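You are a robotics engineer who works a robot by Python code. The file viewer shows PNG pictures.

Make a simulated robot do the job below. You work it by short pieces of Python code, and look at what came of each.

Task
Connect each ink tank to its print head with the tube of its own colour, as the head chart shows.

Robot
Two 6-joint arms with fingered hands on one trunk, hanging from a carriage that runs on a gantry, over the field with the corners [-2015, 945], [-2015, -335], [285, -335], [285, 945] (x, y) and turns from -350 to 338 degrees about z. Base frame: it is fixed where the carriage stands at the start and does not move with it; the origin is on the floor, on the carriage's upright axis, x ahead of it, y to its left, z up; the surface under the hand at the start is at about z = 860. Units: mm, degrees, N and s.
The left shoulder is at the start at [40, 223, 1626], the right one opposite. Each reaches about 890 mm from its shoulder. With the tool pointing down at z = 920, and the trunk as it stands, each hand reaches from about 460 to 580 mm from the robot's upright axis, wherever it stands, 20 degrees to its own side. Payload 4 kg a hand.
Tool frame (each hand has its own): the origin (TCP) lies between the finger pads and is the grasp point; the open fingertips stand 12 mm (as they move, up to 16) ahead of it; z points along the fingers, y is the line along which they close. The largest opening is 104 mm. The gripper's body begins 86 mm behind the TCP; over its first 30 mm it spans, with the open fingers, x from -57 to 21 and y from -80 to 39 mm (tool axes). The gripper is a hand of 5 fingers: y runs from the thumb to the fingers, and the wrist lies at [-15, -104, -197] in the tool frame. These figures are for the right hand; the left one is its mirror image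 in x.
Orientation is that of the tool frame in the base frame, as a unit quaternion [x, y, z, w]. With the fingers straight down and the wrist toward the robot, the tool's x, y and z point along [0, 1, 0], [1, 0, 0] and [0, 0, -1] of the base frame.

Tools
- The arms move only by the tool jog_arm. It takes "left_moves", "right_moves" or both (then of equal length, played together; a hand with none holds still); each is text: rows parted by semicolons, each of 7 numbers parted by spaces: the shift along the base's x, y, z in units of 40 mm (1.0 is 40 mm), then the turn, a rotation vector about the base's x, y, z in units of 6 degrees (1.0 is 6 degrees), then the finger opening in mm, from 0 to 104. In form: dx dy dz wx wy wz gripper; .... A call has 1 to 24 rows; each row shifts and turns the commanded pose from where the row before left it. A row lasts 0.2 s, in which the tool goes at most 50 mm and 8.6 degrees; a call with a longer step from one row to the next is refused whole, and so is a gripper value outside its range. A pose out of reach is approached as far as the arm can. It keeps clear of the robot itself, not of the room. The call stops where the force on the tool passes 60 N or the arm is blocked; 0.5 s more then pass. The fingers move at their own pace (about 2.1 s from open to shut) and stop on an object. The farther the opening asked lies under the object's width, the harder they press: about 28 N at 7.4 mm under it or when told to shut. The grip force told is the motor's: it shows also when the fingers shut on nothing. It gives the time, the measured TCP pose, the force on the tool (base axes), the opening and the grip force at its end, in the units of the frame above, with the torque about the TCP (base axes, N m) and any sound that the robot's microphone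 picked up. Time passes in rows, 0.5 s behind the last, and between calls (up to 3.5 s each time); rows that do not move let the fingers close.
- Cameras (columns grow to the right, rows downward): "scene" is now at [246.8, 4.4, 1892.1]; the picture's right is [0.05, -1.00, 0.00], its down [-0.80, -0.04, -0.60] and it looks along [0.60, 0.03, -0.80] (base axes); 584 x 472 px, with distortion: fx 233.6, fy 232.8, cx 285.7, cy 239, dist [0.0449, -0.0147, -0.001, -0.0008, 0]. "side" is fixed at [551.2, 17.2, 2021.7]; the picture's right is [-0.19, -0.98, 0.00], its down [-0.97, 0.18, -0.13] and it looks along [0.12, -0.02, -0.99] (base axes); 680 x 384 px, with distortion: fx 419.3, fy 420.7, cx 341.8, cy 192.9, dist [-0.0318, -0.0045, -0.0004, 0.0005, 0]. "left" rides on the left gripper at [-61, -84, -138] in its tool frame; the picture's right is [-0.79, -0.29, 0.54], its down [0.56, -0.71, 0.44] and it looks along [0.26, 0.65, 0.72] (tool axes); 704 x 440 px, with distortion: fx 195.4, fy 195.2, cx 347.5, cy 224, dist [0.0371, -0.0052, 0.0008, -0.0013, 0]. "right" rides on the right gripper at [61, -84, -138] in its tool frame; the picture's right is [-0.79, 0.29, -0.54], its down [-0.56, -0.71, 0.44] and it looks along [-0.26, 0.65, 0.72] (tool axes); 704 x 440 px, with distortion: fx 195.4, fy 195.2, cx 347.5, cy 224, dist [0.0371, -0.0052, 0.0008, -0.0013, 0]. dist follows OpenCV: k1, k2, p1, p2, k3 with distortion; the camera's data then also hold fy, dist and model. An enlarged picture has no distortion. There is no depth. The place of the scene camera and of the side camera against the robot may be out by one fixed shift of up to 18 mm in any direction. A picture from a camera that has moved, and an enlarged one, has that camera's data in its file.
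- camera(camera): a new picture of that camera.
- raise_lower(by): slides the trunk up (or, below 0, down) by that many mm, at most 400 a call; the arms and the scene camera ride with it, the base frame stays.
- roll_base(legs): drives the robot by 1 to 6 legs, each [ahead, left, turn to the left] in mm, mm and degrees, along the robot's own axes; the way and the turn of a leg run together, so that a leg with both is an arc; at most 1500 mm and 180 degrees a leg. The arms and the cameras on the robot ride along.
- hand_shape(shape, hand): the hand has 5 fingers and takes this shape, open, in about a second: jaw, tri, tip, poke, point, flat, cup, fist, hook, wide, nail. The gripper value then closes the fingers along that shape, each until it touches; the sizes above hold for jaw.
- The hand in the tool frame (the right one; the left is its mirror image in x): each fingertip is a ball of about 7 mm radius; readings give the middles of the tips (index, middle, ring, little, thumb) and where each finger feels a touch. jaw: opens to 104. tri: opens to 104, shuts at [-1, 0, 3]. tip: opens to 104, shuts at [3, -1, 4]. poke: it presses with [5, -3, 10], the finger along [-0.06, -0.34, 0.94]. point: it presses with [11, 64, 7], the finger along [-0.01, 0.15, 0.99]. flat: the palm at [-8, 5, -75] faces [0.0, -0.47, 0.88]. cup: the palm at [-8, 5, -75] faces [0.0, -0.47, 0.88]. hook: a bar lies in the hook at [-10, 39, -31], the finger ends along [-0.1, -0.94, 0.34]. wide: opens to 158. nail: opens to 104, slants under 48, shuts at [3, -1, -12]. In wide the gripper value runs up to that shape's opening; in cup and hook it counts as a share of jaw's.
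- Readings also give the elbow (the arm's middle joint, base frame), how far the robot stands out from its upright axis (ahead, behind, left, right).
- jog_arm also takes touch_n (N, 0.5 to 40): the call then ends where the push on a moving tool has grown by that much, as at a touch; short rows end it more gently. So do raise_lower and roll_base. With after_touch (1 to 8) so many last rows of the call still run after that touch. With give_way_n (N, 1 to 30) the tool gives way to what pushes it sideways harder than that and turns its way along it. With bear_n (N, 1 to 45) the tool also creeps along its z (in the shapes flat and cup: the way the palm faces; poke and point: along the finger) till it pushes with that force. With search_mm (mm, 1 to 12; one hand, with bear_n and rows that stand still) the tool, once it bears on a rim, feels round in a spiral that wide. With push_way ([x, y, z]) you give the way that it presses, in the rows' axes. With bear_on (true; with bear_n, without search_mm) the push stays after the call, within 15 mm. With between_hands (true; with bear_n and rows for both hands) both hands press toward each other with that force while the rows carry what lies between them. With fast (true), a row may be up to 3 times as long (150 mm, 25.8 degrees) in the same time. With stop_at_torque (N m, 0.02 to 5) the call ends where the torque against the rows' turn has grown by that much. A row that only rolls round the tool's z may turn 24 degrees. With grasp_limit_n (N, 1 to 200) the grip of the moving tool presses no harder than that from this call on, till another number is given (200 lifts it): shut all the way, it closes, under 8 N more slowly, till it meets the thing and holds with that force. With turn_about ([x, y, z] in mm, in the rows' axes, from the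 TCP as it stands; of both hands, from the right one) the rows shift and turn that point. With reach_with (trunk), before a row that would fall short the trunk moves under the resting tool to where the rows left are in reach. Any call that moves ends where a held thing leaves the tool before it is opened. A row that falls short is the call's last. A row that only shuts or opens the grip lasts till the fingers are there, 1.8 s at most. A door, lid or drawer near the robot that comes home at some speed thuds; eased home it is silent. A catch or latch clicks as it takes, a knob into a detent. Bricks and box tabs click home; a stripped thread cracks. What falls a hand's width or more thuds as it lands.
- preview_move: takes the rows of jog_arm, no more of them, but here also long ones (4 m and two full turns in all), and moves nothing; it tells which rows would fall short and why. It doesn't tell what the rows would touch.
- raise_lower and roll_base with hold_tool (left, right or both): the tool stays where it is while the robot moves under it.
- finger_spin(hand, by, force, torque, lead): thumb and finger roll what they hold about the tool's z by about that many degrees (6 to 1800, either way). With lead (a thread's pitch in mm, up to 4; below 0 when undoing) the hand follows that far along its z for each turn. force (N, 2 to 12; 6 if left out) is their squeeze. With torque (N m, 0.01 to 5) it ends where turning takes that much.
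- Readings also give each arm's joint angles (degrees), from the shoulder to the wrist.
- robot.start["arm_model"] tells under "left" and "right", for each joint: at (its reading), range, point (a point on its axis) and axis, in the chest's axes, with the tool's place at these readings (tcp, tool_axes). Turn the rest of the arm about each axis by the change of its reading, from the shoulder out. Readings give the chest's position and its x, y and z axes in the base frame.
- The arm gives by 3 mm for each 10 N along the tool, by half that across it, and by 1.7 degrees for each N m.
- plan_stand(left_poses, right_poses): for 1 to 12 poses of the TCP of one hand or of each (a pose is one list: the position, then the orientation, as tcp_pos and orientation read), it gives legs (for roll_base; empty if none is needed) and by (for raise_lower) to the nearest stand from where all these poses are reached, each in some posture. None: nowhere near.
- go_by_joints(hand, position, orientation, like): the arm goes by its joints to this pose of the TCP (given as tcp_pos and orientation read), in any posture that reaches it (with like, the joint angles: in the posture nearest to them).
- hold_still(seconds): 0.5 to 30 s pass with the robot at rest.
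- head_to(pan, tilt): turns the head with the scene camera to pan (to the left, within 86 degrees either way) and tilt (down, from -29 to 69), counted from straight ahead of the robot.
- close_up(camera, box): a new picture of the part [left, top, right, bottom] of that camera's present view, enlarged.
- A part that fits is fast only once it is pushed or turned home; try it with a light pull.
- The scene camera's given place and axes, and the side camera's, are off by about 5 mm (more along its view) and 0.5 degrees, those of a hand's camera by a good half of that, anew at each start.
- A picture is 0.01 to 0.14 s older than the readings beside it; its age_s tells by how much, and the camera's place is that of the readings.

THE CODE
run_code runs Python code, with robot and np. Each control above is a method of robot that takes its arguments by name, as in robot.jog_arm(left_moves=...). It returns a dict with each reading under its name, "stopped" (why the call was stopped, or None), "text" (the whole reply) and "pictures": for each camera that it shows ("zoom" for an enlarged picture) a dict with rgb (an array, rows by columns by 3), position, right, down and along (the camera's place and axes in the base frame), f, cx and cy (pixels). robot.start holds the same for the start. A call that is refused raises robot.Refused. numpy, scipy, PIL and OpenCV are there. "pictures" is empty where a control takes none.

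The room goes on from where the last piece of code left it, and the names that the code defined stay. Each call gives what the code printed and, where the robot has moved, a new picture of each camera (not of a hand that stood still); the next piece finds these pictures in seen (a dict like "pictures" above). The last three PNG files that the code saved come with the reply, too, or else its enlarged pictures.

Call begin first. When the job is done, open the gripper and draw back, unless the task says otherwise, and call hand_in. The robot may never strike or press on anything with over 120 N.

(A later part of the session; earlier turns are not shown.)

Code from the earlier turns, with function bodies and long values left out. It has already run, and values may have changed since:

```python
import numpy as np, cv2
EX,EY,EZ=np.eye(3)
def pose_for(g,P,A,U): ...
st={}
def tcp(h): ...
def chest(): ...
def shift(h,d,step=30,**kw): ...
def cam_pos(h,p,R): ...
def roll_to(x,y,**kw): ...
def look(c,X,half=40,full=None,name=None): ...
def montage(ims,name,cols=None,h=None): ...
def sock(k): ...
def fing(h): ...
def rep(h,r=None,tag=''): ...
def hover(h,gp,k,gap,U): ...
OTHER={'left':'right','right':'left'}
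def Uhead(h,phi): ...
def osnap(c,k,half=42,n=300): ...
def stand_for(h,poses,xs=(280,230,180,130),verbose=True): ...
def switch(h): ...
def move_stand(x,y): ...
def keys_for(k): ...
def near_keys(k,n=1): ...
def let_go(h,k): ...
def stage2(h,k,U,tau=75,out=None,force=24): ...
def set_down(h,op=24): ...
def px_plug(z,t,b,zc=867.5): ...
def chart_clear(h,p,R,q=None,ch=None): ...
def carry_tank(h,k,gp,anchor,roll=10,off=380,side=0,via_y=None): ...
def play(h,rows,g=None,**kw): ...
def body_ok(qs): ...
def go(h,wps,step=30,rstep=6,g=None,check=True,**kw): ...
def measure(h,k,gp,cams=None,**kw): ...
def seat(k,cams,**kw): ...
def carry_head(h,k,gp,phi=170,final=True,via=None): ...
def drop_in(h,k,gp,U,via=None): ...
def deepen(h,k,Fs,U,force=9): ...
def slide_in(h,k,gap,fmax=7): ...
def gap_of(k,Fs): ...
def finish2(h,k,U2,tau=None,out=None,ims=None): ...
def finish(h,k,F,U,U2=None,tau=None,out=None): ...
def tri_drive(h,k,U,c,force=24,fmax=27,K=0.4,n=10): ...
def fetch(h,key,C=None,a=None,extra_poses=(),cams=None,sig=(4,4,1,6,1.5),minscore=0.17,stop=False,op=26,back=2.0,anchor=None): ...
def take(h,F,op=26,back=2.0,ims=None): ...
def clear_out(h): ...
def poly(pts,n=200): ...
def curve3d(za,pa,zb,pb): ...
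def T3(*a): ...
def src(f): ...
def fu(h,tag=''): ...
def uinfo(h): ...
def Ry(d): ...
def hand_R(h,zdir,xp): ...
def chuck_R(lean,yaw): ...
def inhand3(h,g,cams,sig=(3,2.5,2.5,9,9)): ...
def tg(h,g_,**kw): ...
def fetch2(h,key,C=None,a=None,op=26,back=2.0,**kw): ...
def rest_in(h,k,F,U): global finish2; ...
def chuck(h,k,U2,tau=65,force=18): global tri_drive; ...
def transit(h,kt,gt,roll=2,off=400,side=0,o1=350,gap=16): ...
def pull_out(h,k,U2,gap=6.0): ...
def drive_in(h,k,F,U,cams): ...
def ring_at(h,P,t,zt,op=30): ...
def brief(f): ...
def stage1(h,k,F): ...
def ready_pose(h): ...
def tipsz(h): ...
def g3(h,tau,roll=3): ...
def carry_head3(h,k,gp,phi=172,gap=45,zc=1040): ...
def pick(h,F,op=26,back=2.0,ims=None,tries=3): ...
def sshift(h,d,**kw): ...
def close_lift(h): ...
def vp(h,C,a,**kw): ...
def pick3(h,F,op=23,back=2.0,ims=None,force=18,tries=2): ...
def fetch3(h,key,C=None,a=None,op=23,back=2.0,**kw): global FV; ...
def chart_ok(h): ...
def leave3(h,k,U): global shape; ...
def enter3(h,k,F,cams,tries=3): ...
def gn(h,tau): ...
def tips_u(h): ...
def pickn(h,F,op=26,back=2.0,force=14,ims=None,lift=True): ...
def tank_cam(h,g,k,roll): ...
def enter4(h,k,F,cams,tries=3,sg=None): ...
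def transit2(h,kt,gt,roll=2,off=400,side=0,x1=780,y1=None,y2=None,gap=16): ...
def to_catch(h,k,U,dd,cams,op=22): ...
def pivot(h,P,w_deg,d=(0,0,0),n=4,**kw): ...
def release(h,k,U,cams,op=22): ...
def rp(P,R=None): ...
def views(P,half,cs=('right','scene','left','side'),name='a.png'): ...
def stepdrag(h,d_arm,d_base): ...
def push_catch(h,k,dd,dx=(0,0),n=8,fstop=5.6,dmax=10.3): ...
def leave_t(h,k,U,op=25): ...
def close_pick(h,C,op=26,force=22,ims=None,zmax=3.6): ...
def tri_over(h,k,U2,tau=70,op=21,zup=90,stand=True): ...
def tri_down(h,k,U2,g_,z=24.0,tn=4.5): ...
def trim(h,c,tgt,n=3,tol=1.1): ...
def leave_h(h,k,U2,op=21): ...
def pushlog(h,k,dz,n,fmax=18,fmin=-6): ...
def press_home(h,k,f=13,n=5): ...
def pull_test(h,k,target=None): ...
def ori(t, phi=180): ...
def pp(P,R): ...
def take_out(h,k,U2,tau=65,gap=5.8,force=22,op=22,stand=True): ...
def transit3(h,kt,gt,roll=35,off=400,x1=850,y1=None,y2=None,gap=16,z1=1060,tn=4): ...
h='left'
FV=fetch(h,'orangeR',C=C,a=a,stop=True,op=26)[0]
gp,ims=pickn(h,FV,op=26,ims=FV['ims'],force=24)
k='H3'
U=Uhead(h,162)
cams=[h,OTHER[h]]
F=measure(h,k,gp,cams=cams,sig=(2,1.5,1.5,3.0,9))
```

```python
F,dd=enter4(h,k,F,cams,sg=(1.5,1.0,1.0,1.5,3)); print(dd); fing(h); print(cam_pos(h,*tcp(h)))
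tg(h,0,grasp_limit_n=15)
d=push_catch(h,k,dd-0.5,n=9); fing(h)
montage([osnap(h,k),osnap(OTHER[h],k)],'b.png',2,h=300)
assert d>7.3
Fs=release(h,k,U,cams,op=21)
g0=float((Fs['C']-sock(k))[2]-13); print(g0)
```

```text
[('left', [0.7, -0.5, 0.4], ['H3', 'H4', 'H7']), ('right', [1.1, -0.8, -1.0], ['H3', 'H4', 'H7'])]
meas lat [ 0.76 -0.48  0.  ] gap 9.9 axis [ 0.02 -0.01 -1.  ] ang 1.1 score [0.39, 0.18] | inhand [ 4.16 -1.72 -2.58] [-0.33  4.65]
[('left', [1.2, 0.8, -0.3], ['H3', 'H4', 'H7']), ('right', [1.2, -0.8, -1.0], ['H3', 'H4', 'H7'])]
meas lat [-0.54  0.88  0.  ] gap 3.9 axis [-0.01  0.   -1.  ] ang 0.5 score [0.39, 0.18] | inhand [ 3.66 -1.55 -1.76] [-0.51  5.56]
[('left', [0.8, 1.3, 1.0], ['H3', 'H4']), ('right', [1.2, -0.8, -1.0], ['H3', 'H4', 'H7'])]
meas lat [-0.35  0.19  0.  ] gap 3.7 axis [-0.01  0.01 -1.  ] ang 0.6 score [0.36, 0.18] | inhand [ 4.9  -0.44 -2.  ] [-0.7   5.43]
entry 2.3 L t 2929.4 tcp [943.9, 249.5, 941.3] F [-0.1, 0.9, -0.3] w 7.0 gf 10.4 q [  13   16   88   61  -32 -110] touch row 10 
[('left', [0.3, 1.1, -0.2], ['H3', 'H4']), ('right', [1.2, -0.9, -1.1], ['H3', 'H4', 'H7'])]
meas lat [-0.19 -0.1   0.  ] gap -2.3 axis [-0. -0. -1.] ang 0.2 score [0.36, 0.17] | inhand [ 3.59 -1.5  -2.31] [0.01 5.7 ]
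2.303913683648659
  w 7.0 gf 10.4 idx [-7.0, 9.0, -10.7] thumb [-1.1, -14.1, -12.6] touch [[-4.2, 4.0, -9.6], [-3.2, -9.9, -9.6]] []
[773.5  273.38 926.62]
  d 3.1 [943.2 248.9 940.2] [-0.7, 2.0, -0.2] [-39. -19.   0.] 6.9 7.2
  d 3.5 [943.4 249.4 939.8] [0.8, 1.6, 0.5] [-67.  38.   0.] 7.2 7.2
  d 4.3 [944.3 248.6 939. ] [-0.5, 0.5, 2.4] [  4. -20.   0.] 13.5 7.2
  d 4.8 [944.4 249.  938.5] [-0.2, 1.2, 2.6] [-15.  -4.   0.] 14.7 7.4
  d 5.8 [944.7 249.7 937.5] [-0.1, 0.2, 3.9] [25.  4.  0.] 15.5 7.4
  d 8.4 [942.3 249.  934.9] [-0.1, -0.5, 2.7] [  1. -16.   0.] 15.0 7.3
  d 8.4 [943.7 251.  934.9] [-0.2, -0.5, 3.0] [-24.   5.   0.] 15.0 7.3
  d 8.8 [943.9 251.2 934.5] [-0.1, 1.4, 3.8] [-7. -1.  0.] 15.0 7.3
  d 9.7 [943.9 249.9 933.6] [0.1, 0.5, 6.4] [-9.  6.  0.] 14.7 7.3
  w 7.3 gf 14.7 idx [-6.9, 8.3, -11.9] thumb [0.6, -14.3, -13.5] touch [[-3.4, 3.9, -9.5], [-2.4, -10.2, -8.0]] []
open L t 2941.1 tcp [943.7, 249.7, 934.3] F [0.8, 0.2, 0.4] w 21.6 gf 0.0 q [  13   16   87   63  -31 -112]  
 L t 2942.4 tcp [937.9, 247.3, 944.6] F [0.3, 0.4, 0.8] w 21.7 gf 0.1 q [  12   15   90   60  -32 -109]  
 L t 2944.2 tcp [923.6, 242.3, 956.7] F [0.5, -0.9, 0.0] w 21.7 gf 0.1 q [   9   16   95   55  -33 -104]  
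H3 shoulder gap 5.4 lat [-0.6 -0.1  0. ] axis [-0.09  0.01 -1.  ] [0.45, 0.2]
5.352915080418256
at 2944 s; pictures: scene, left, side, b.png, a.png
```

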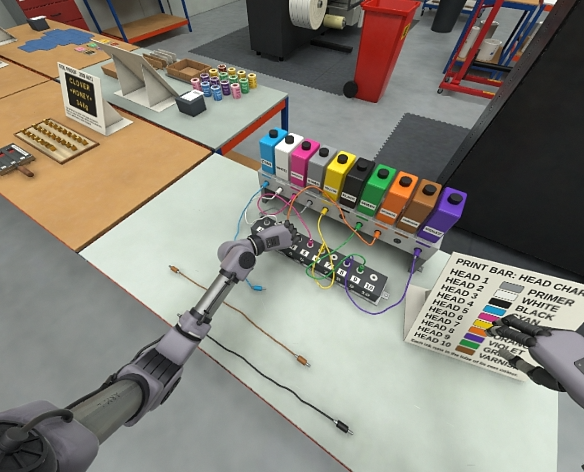

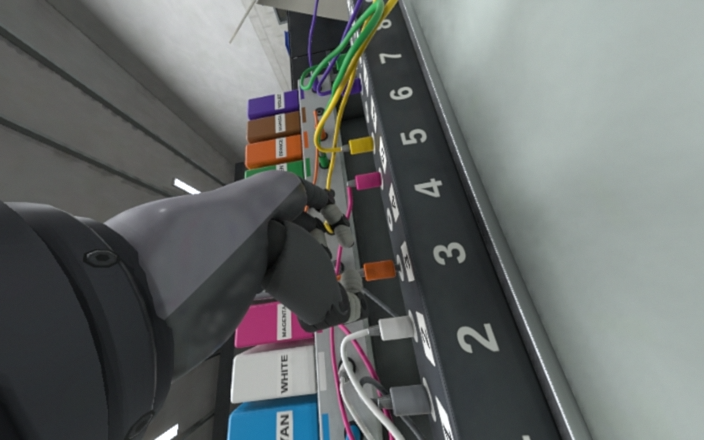

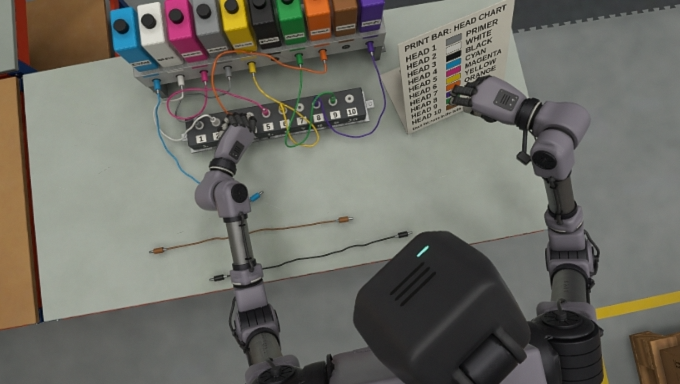

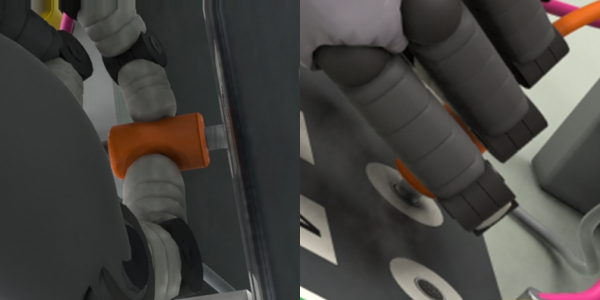

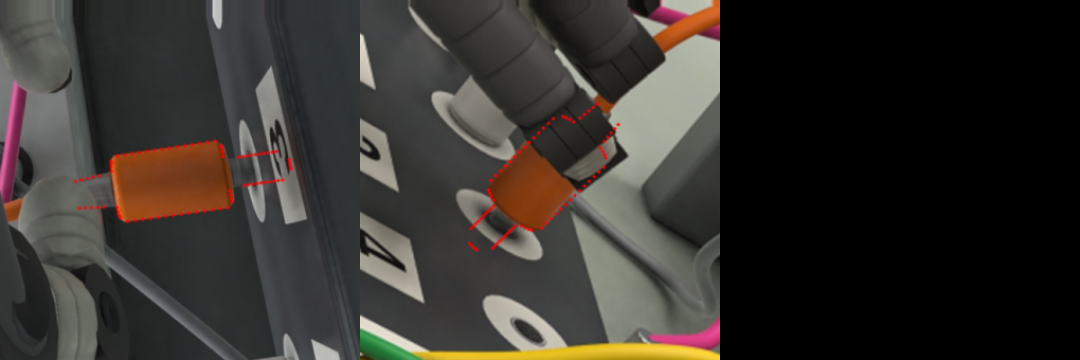

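```python
U2=Uhead(h,160)
gt=take_out(h,k,U2,tau=70,gap=g0)
k='H7'; S=sock(k)
shift(h,[0,0,45],step=10)
print(stand_for(h,[hover(h,gt,k,-10,U2),hover(h,gt,k,75,U2)],xs=(280,)))
cp,_=chest(); roll_to(280,cp[1]-160); rep(h)
r=go(h,[hover(h,gt,k,75,U2)],step=8,rstep=4,touch_n=3); rep(h); fing(h)
za=look('left',S+[0,0,30],70,name='a.png'); zb=look('scene',S+[0,0,30],80,name='b.png'); zc=look('right',S+[0,0,30],80,name='c.png')
```

```text
stand 0.0 282 -70 [[35, 15, 73, 44, -81, -79], [38, 17, 80, 45, -89, -73]]
over L t 2952.5 tcp [928.2, 246.7, 1007.1] F [-0.8, 0.4, 0.1] w 20.8 gf 0.0 q [ 38  16  81  44 -89 -72]  
  w 20.8 gf 0.0 idx [-7.3, 17.7, 4.0] thumb [0.3, -18.3, 3.0] touch None 
48 L t 2954.7 tcp [929.4, 250.7, 967.7] F [-0.4, 0.1, -0.4] w 20.9 gf 0.0 q [ 37  15  76  44 -84 -76]  
at grip L t 2958.2 tcp [930.3, 250.8, 941.6] F [0.7, 0.9, 1.4] w 21.8 gf 0.0 q [ 36  15  72  43 -81 -79]  
  e [-0.58  1.44  0.12] None
  trim [-0.7  0.2  0.5] [0.8, 0.6, 2.8]
  w 4.1 gf 20.5 idx [-6.2, 11.8, 3.6] thumb [1.4, -10.4, 2.9] touch [[-5.1, 7.8, 4.8], [2.3, -5.5, 2.9]] [[7.3, 6.9, 2.6]]
chucked L t 2962.0 tcp [929.7, 249.8, 941.1] F [-0.1, 1.0, 0.3] w 4.1 gf 20.5 q [ 36  15  73  43 -81 -79]  
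out L t 2964.5 tcp [928.0, 250.3, 959.5] F [0.0, 0.2, 0.2] w 3.2 gf 22.4 q [ 36  15  75  43 -83 -77]  
  w 3.2 gf 22.4 idx [-7.5, 12.9, 3.7] thumb [1.2, -8.8, 3.3] touch [[-5.4, 8.4, 4.9], [1.4, -4.9, 3.1]] [[6.7, 6.2, 2.9]]
 L t 2966.0 tcp [928.0, 249.4, 980.3] F [0.6, 0.4, 0.1] w 3.2 gf 22.1 q [ 37  15  78  43 -86 -75]  
  w 3.2 gf 22.1 idx [-7.5, 12.9, 3.7] thumb [1.2, -8.8, 3.3] touch [[-4.9, 7.9, 4.3], [2.6, -3.5, 2.9]] [[6.9, 7.2, 3.6]]
inhand3 [array([-1.75,  4.03,  7.32]), array([-0.26, -0.03,  0.96]), array([-0.96, -0.01, -0.26])] [0.34, 0.44] [ 1.32 -1.36]
stand 0.8 280 -151 [[36, 4, 73, 35, -83, -72], [40, 5, 82, 35, -93, -65]]
(280, -150.56747595842944)
rolled [279.7, -225.5, 1343.9] [282.3, -227.0, 0.5] None []
 L t 2969.5 tcp [928.0, 94.8, 1026.0] F [-0.2, 0.6, -0.7] w 3.2 gf 22.5 q [ 39  16  82  44 -91 -71]  
 L t 2971.1 tcp [931.0, 70.1, 1024.3] F [-1.1, -0.7, 0.8] w 3.2 gf 21.9 q [ 42  14  78  44 -93 -69]  
  w 3.2 gf 21.9 idx [-7.5, 12.9, 3.7] thumb [1.2, -8.8, 3.3] touch [[-5.7, 7.9, 4.8], [1.5, -3.6, 3.1]] [[6.9, 6.7, 2.9]]
at 2971 s; pictures: scene, right, left, side, a.png, b.png, c.png
```

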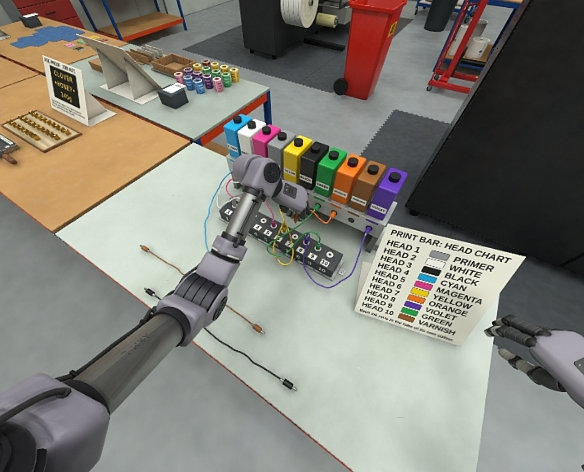

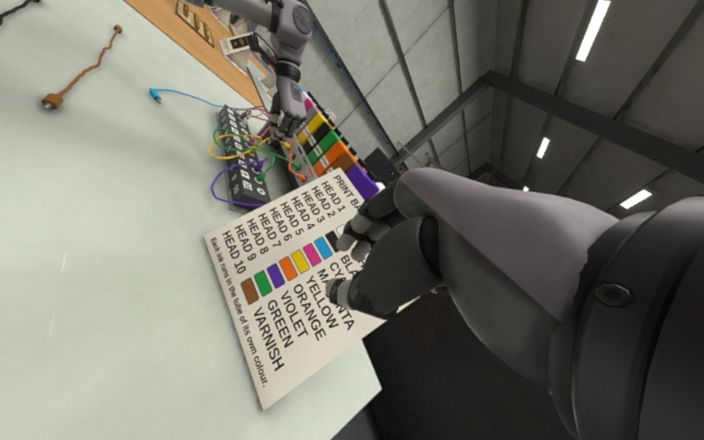

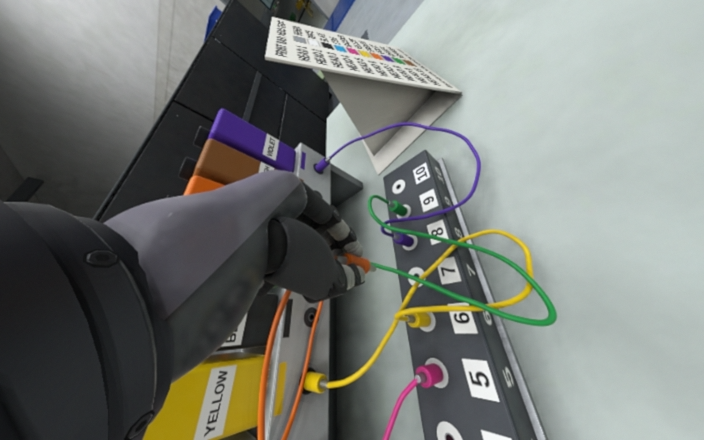

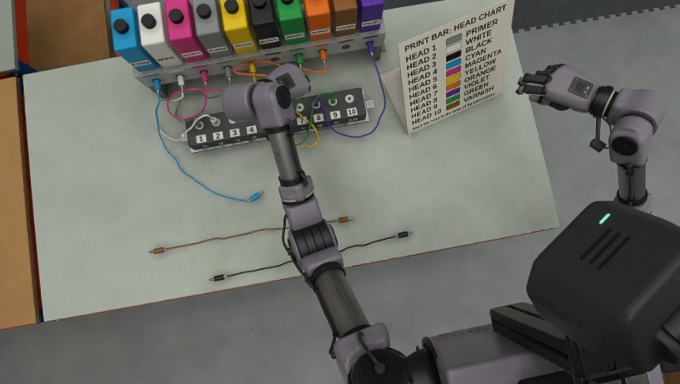

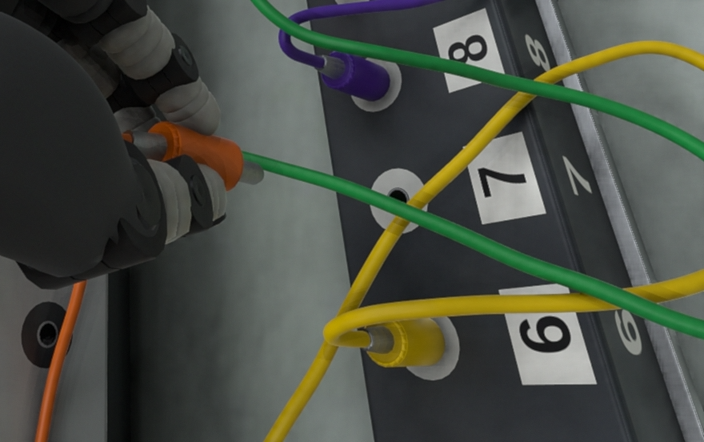

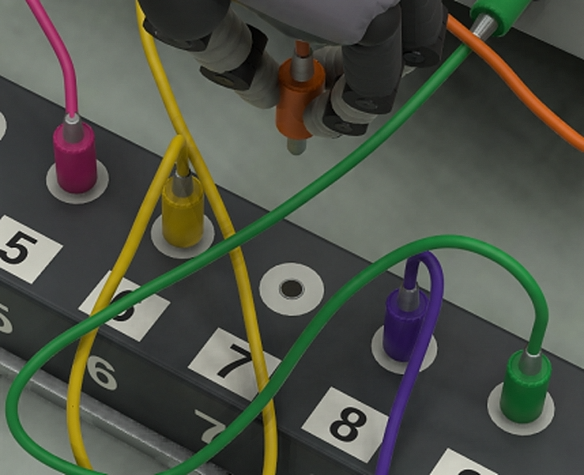

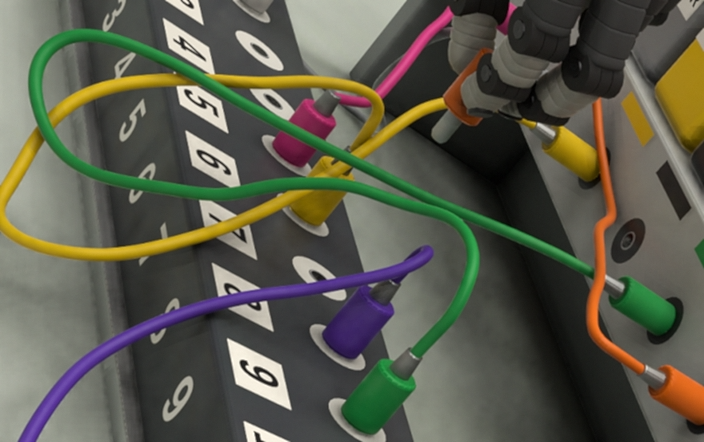

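```python
print('S',S)
print('green T7'); curve3d(za,[(250,158),(300,172),(350,190),(400,208),(450,230),(520,262),(600,290)],zb,[(475,35),(420,100),(370,145),(300,200),(240,238),(180,270),(100,315),(40,360)])
print('yellow T5'); curve3d(za,[(320,365),(352,300),(385,245),(420,200),(470,155),(520,100)],zb,[(140,10),(170,100),(205,190),(235,250),(255,330),(268,400),(272,470)])
print('green H9'); curve3d(za,[(265,8),(320,40),(400,58),(480,75),(560,93),(640,120)],zb,[(537,350),(543,300),(510,260),(450,242),(400,255),(345,298),(300,360),(260,410),(200,460)])
print(sock('H7'))
```

```text
S [933.51  65.52 914.71]
green T7
(250, 158) [([947.0, 56.0, 976.0], 0.34)]
(300, 172) [([933.0, 63.0, 970.0], 0.43)]
(350, 190) [([919.0, 71.0, 965.0], 0.53)]
(400, 208) [([906.0, 78.0, 961.0], 0.6)]
(450, 230) [([895.0, 85.0, 958.0], 0.68)]
(520, 262) [([882.0, 95.0, 952.0], 0.78)]
(600, 290) [([866.0, 103.0, 949.0], 0.87)]
yellow T5
(320, 365) [([942.0, 116.0, 959.0], 0.27)]
(352, 300) [([928.0, 100.0, 959.0], 0.38)]
(385, 245) [([920.0, 85.0, 948.0], 0.49)]
(420, 200) [([911.0, 72.0, 939.0], 0.6)]
(470, 155) [([899.0, 58.0, 923.0], 0.76)]
(520, 100) [([881.0, 43.0, 916.0], 0.9)]
green H9
(265, 8) [([958.0, -16.0, 944.0], 0.12), ([926.0, 13.0, 986.0], 0.37)]
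(320, 40) [([915.0, 25.0, 974.0], 0.49)]
(400, 58) [([898.0, 33.0, 959.0], 0.64)]
(480, 75) [([883.0, 40.0, 940.0], 0.78)]
(560, 93) [([867.0, 47.0, 926.0], 0.91)]
(640, 120) []
[933.51  65.52 914.71]
at 2971 s; pictures: none, as the robot has not moved
```

```python
p,R=hover(h,gt,k,75,U2); off=np.array([-10,-12,0.])
r=go(h,[(p+off,R)],step=5); 
r=go(h,[(hover(h,gt,k,35,U2)[0]+off,R)],step=4,touch_n=3); rep(h)
ims=[look('scene',S+[0,0,35],55)['rgb']]
r=go(h,[hover(h,gt,k,33,U2),hover(h,gt,k,18,U2)],step=3,touch_n=3); rep(h); fing(h)
ims+=[look('scene',S+[0,0,35],55)['rgb'],look('left',S+[0,0,25],55)['rgb'],look('right',S+[0,0,35],55)['rgb']]
montage(ims,'b.png',2,h=400)
cams=[h,'scene','right']
F=measure(h,k,gt,cams=cams,sig=(2,2,2,4,4)); montage(F['ims'],'a.png',3,h=360)
```

```text
L t 2974.8 tcp [921.9, 58.6, 982.4] F [-0.3, 0.3, 0.3] w 3.2 gf 22.2 q [ 37  12  78  44 -89 -70]  
 L t 2977.2 tcp [931.2, 68.6, 968.4] F [-0.3, -0.6, -0.2] w 3.2 gf 21.9 q [ 39  13  73  44 -86 -73]  
  w 3.2 gf 21.9 idx [-7.5, 12.9, 3.7] thumb [1.2, -8.8, 3.3] touch [[-4.9, 8.8, 5.4], [2.4, -3.7, 3.2]] [[6.8, 7.0, 3.1]]
[('left', [2.7, 1.7, 1.4], ['H7', 'H10']), ('scene', [0.1, 0.2, 0.1], ['H7', 'H4', 'H10']), ('right', [-0.1, -0.6, -2.1], ['H7', 'H4', 'H10'])]
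meas lat [1.8  1.45 0.  ] gap 19.2 axis [ 0.02  0.01 -1.  ] ang 1.3 score [0.27, 0.3, 0.36] | inhand [  8.95   4.92 -19.14] [  2.85 -45.39]
at 2977 s; pictures: scene, left, side, b.png, a.png
```

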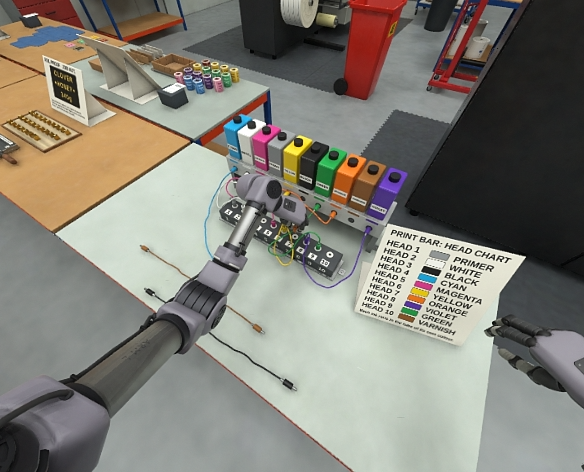

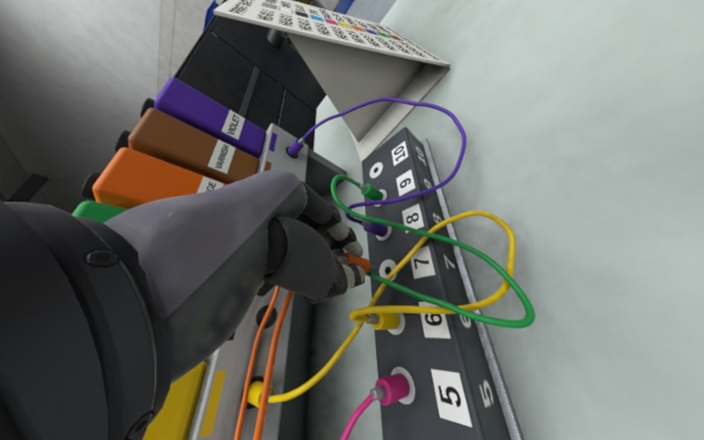

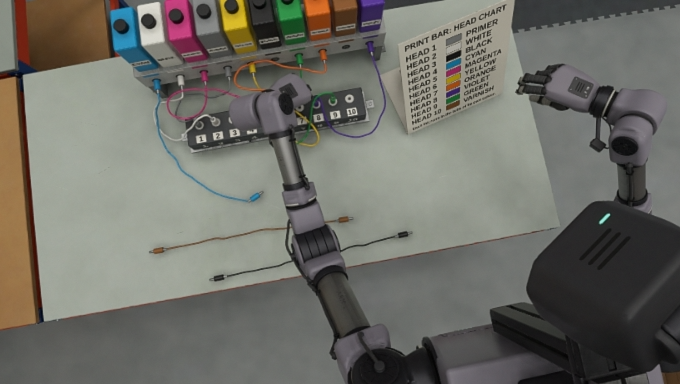

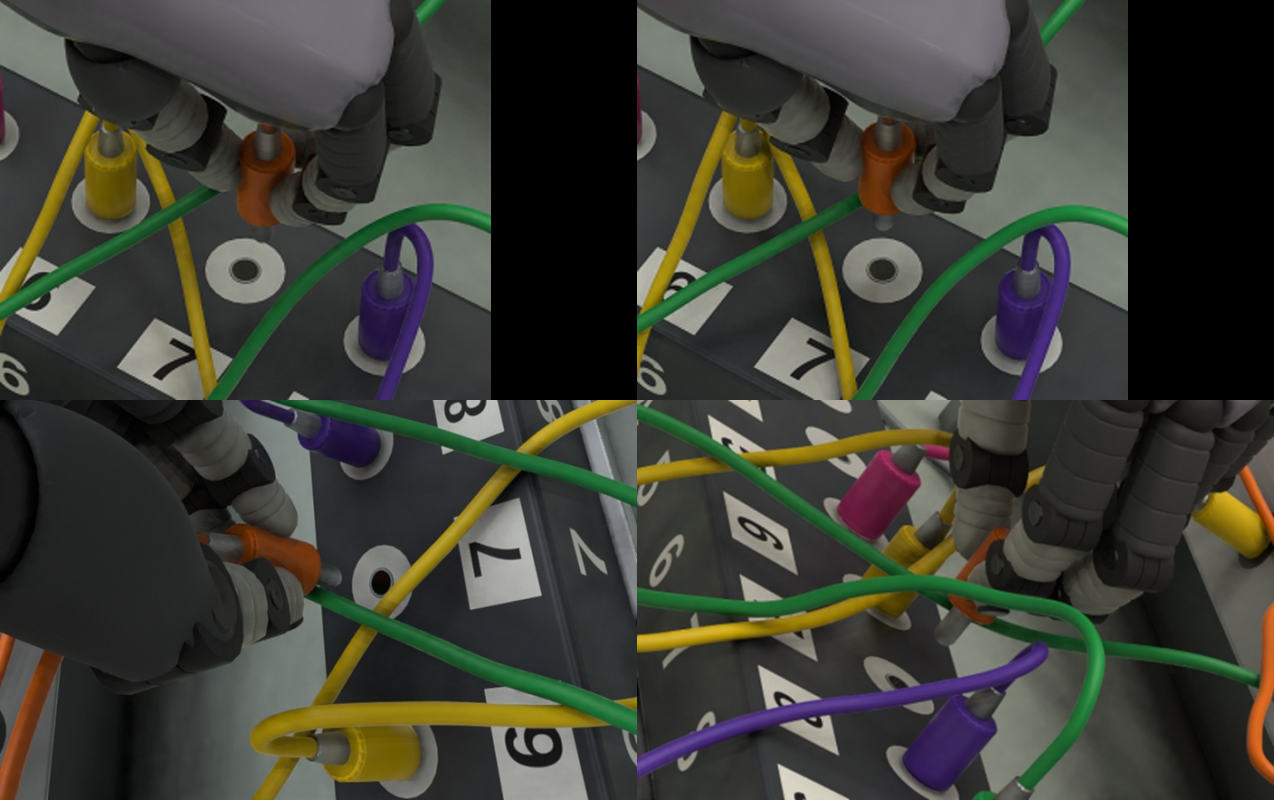

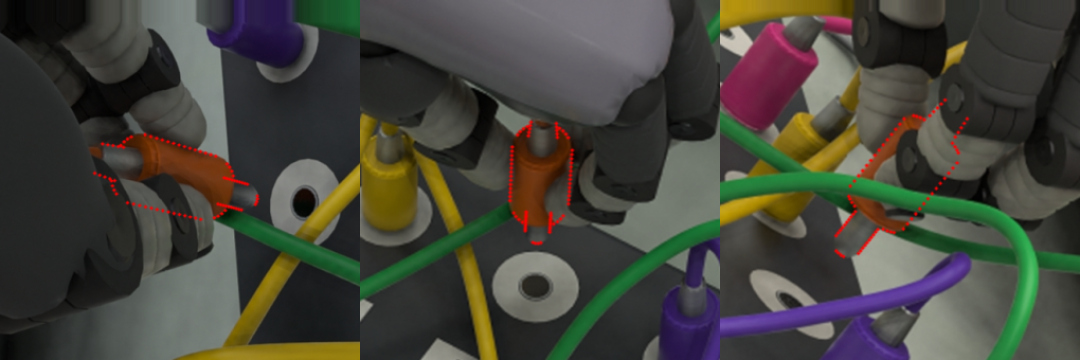

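```python
print(h,k,U2,tcp(h)[0],sock('H7'))
zz=views(sock('H7')+[0,0,25],60,cs=('right','scene','left','side'))
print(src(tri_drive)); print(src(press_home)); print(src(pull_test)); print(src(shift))
```

```text
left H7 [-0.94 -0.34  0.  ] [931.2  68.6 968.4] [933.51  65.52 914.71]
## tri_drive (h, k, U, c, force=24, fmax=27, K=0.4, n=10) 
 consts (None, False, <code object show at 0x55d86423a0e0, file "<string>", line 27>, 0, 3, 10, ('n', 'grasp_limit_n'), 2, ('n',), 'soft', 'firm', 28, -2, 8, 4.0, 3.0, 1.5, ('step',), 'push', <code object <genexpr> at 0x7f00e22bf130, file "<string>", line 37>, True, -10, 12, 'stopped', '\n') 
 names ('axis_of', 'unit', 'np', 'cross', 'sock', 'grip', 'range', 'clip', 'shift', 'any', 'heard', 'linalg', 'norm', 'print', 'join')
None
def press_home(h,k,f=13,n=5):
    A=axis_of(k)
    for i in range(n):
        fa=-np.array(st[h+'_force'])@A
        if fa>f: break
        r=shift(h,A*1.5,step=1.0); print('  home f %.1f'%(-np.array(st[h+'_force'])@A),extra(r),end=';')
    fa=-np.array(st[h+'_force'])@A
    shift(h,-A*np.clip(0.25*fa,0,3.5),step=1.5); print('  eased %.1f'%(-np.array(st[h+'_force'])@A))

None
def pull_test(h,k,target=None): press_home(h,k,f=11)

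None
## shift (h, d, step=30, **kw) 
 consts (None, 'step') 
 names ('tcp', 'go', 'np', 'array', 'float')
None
at 2977 s; pictures: a.png
```

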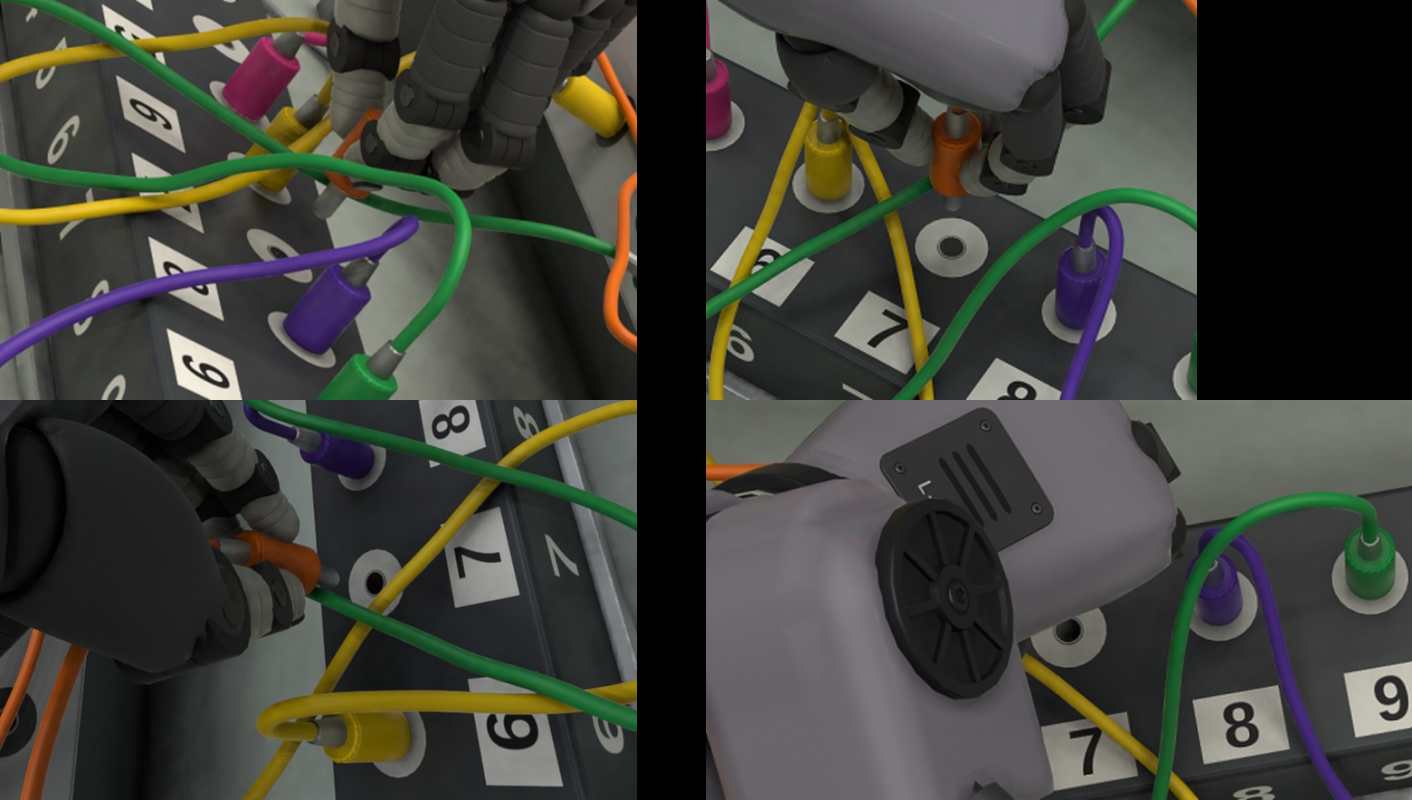

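```python
zz=views(sock('H7')+[0,3,33],24,cs=('right','scene','left'))
print(F['tip'],F['C'],F['a'])
for z in zz: print(z['position'].round() if hasattr(z['position'],'round') else z['position'])
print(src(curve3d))
```

```text
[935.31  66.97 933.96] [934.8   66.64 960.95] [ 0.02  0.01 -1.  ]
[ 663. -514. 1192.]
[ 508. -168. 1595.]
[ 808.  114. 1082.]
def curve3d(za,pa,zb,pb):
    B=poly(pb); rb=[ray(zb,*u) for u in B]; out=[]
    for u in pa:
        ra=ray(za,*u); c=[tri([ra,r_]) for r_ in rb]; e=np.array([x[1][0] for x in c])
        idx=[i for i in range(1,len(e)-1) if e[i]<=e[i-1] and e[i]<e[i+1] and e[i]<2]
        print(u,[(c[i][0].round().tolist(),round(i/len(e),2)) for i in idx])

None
at 2977 s; pictures: a.png
```

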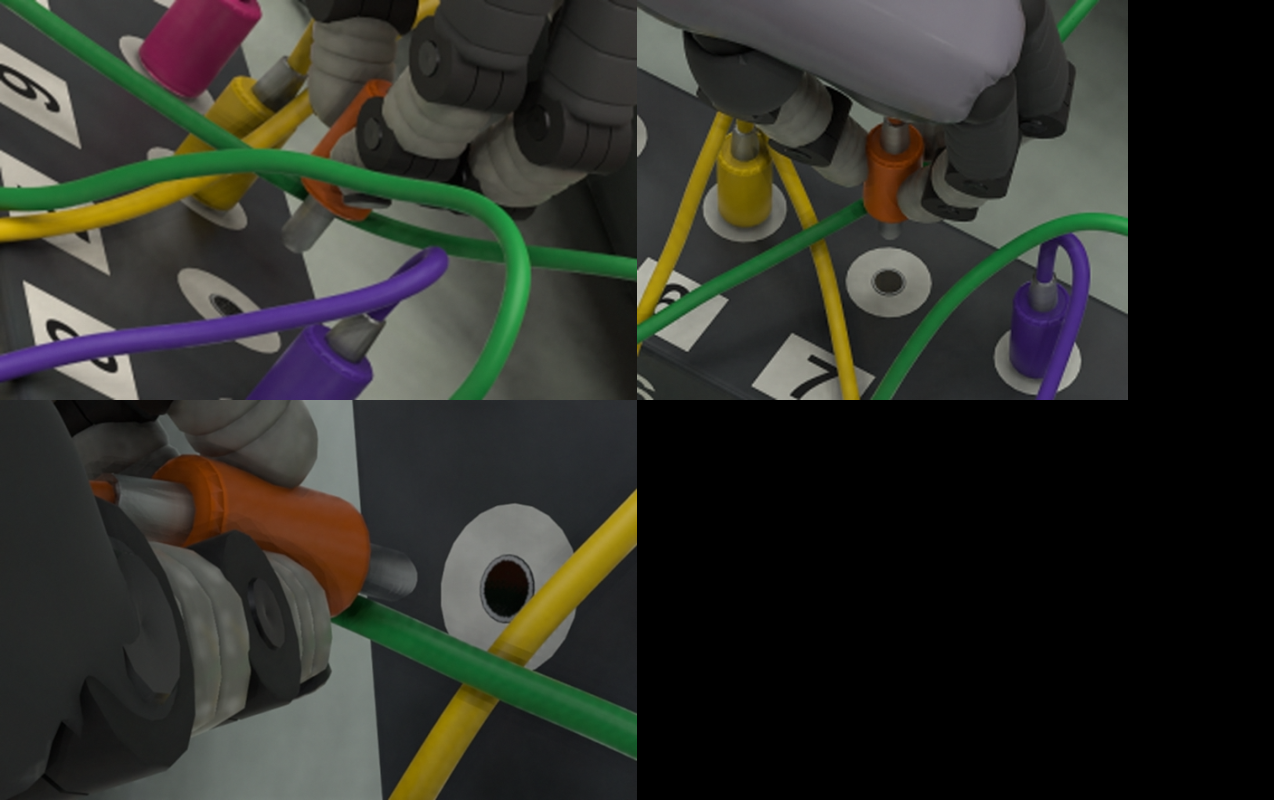

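```python
r=shift(h,[-5,-6.5,0],step=2,touch_n=4); rep(h)
zz=views(sock('H7')+[0,3,33],28,cs=('right','scene','left'))
```

```text
L t 2978.6 tcp [925.9, 62.3, 966.8] F [-0.4, -0.2, -0.4] w 3.2 gf 21.8 q [ 38  12  75  43 -86 -72]
at 2979 s; pictures: scene, left, side, a.png
```

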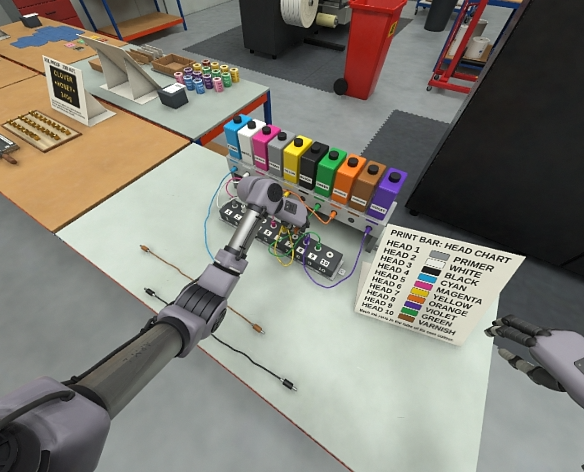

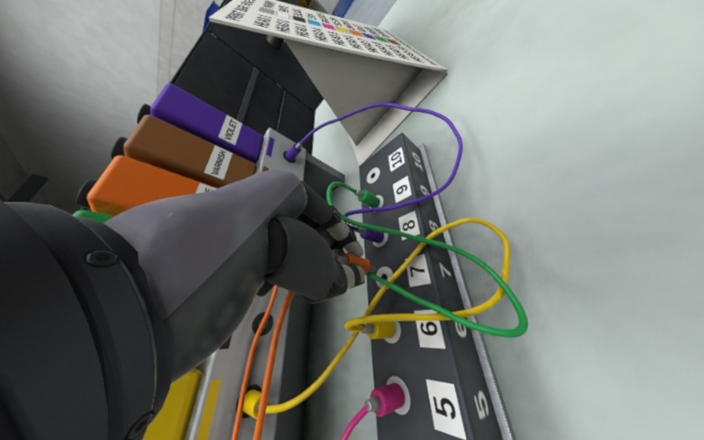

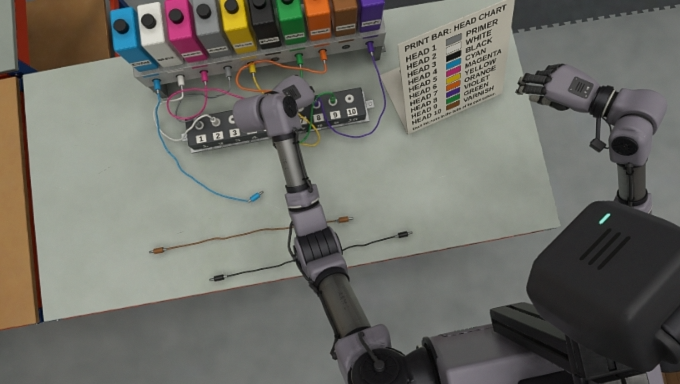

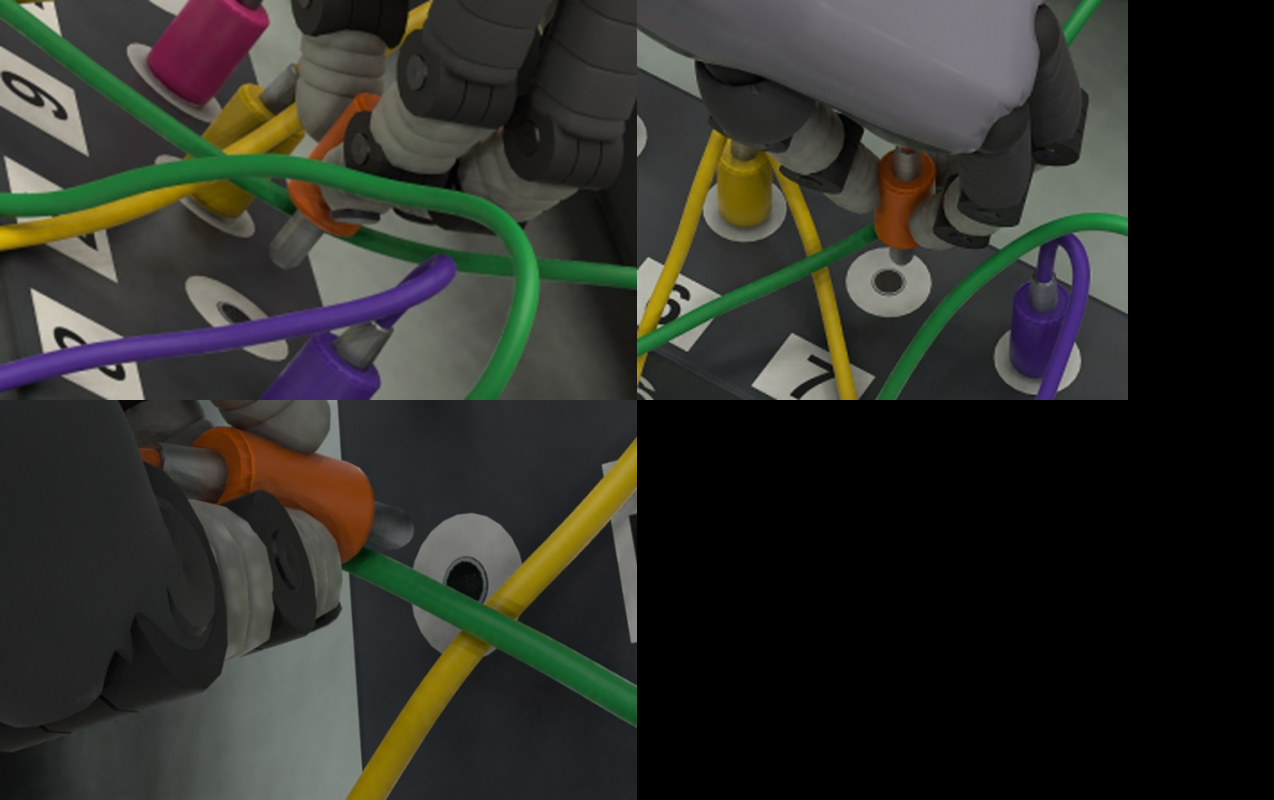

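```python
r=shift(h,[0,0,35],step=5,touch_n=4); rep(h)
zz=views(sock('H7')+[0,3,45],55,cs=('right','scene','left'))
for z in zz: print(z['rgb'].shape)
```

```text
L t 2980.5 tcp [924.7, 61.8, 1002.9] F [0.2, -0.6, -0.8] w 3.2 gf 22.0 q [ 39  13  79  44 -90 -69]  
(442, 704, 3)
(475, 584, 3)
(442, 704, 3)
at 2981 s; pictures: scene, left, side, a.png
```

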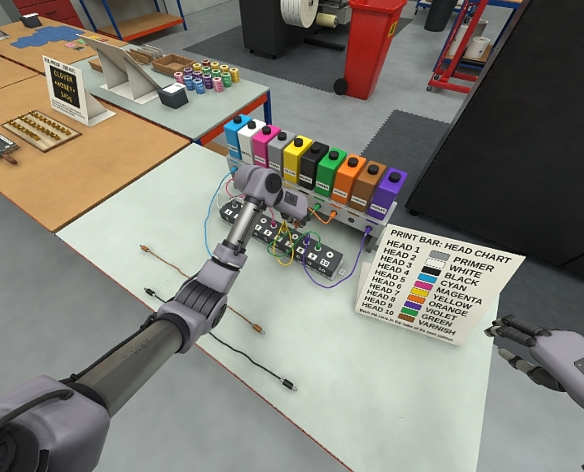

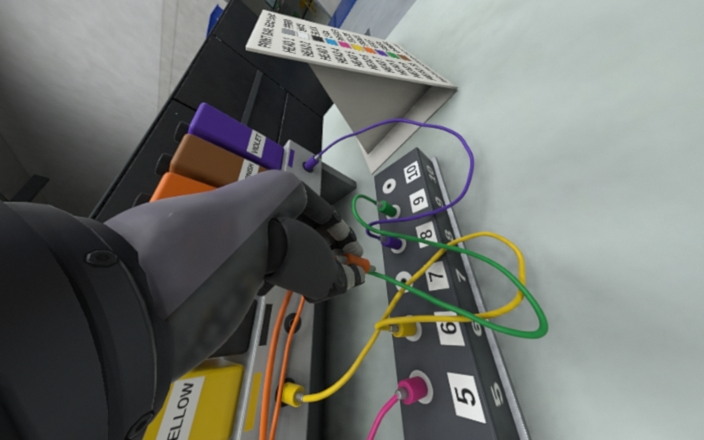

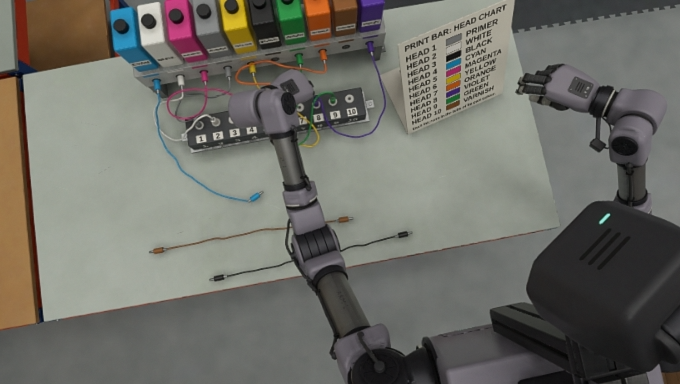

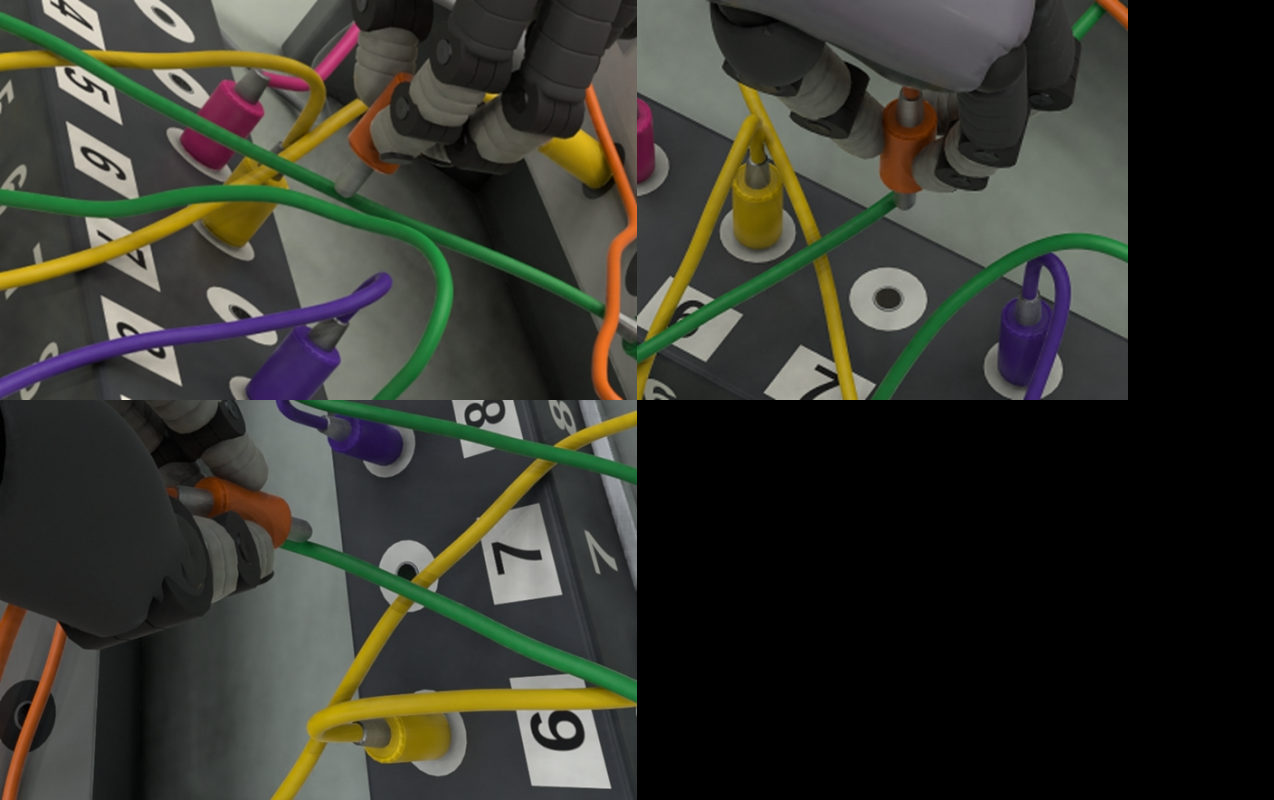

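```python
zr,zs,zl=zz
def sc(z,pts,ox,oy): 
    s=z['rgb'].shape[0]/400; return [((x-ox)*s,(y-oy)*s) for x,y in pts]
pr=sc(zr,[(5,20),(100,72),(200,125),(300,172),(400,222),(500,265),(600,308)],0,0)
ps=sc(zs,[(660,335),(720,300),(780,267),(830,238),(885,206)],637,0)
pl=sc(zl,[(290,545),(350,568),(420,595),(500,632),(600,677)],0,400)
curve3d(zs,ps,zr,pr); curve3d(zl,pl,zr,pr)
# H9 arch strand
pr2=sc(zr,[(5,200),(120,207),(220,195),(300,200),(400,230),(440,270),(440,320),(410,375)],0,0)
ps2=sc(zs,[(868,390),(915,335),(970,285),(1030,252),(1085,241)],637,0)
curve3d(zs,ps2,zr,pr2)
p,R=tcp(h); print('plug C',p+R@F['g'][0]); print(fing(h))
```

```text
(27.3125, 397.8125) [([869.0, 102.0, 945.0], 0.12)]
(98.5625, 356.25) [([885.0, 92.0, 950.0], 0.23)]
(169.8125, 317.0625) [([900.0, 82.0, 956.0], 0.34)]
(229.1875, 282.625) [([913.0, 74.0, 962.0], 0.44)]
(294.5, 244.625) [([927.0, 64.0, 968.0], 0.54)]
(320.45, 160.225) [([934.0, 62.0, 970.0], 0.58)]
(386.75, 185.64) [([918.0, 70.0, 964.0], 0.47)]
(464.09999999999997, 215.475) [([902.0, 79.0, 958.0], 0.36)]
(552.5, 256.36) [([886.0, 89.0, 952.0], 0.24)]
(663.0, 306.085) [([868.0, 100.0, 946.0], 0.12)]
(274.3125, 463.125) [([886.0, 44.0, 944.0], 0.26)]
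(330.125, 397.8125) [([898.0, 37.0, 961.0], 0.4)]
(395.4375, 338.4375) [([911.0, 28.0, 975.0], 0.54)]
(466.6875, 299.25) [([923.0, 17.0, 985.0], 0.66)]
(532.0, 286.1875) [([931.0, 5.0, 990.0], 0.75), ([958.0, 16.0, 951.0], 0.99)]
plug C [925.54  58.14 994.04]
  w 3.2 gf 22.0 idx [-7.5, 12.9, 3.7] thumb [1.2, -8.8, 3.3] touch [[-5.4, 8.1, 5.2], [2.6, -3.7, 3.5]] [[6.9, 6.2, 3.3]]
None
at 2981 s; pictures: none, as the robot has not moved
```

```python
p,R=tcp(h); C=p+R@F['g'][0]
r=shift(h,[923-C[0],51-C[1],0],step=3,touch_n=4); rep(h)
r=shift(h,[0,0,-26],step=4,touch_n=4); rep(h)
p,R=tcp(h); C=p+R@F['g'][0]; print(C)
zz=views(C+[0,0,-12],35,cs=('right','scene','left'))
```

```text
L t 2981.4 tcp [924.7, 55.3, 1002.8] F [-0.8, -0.7, -0.9] w 3.2 gf 21.8 q [ 38  12  80  43 -90 -68]  
 L t 2983.3 tcp [924.5, 55.0, 977.1] F [-0.8, -0.4, 0.6] w 3.2 gf 21.8 q [ 37  12  78  43 -87 -71]  
[925.34  51.34 968.24]
at 2983 s; pictures: scene, left, side, a.png
```

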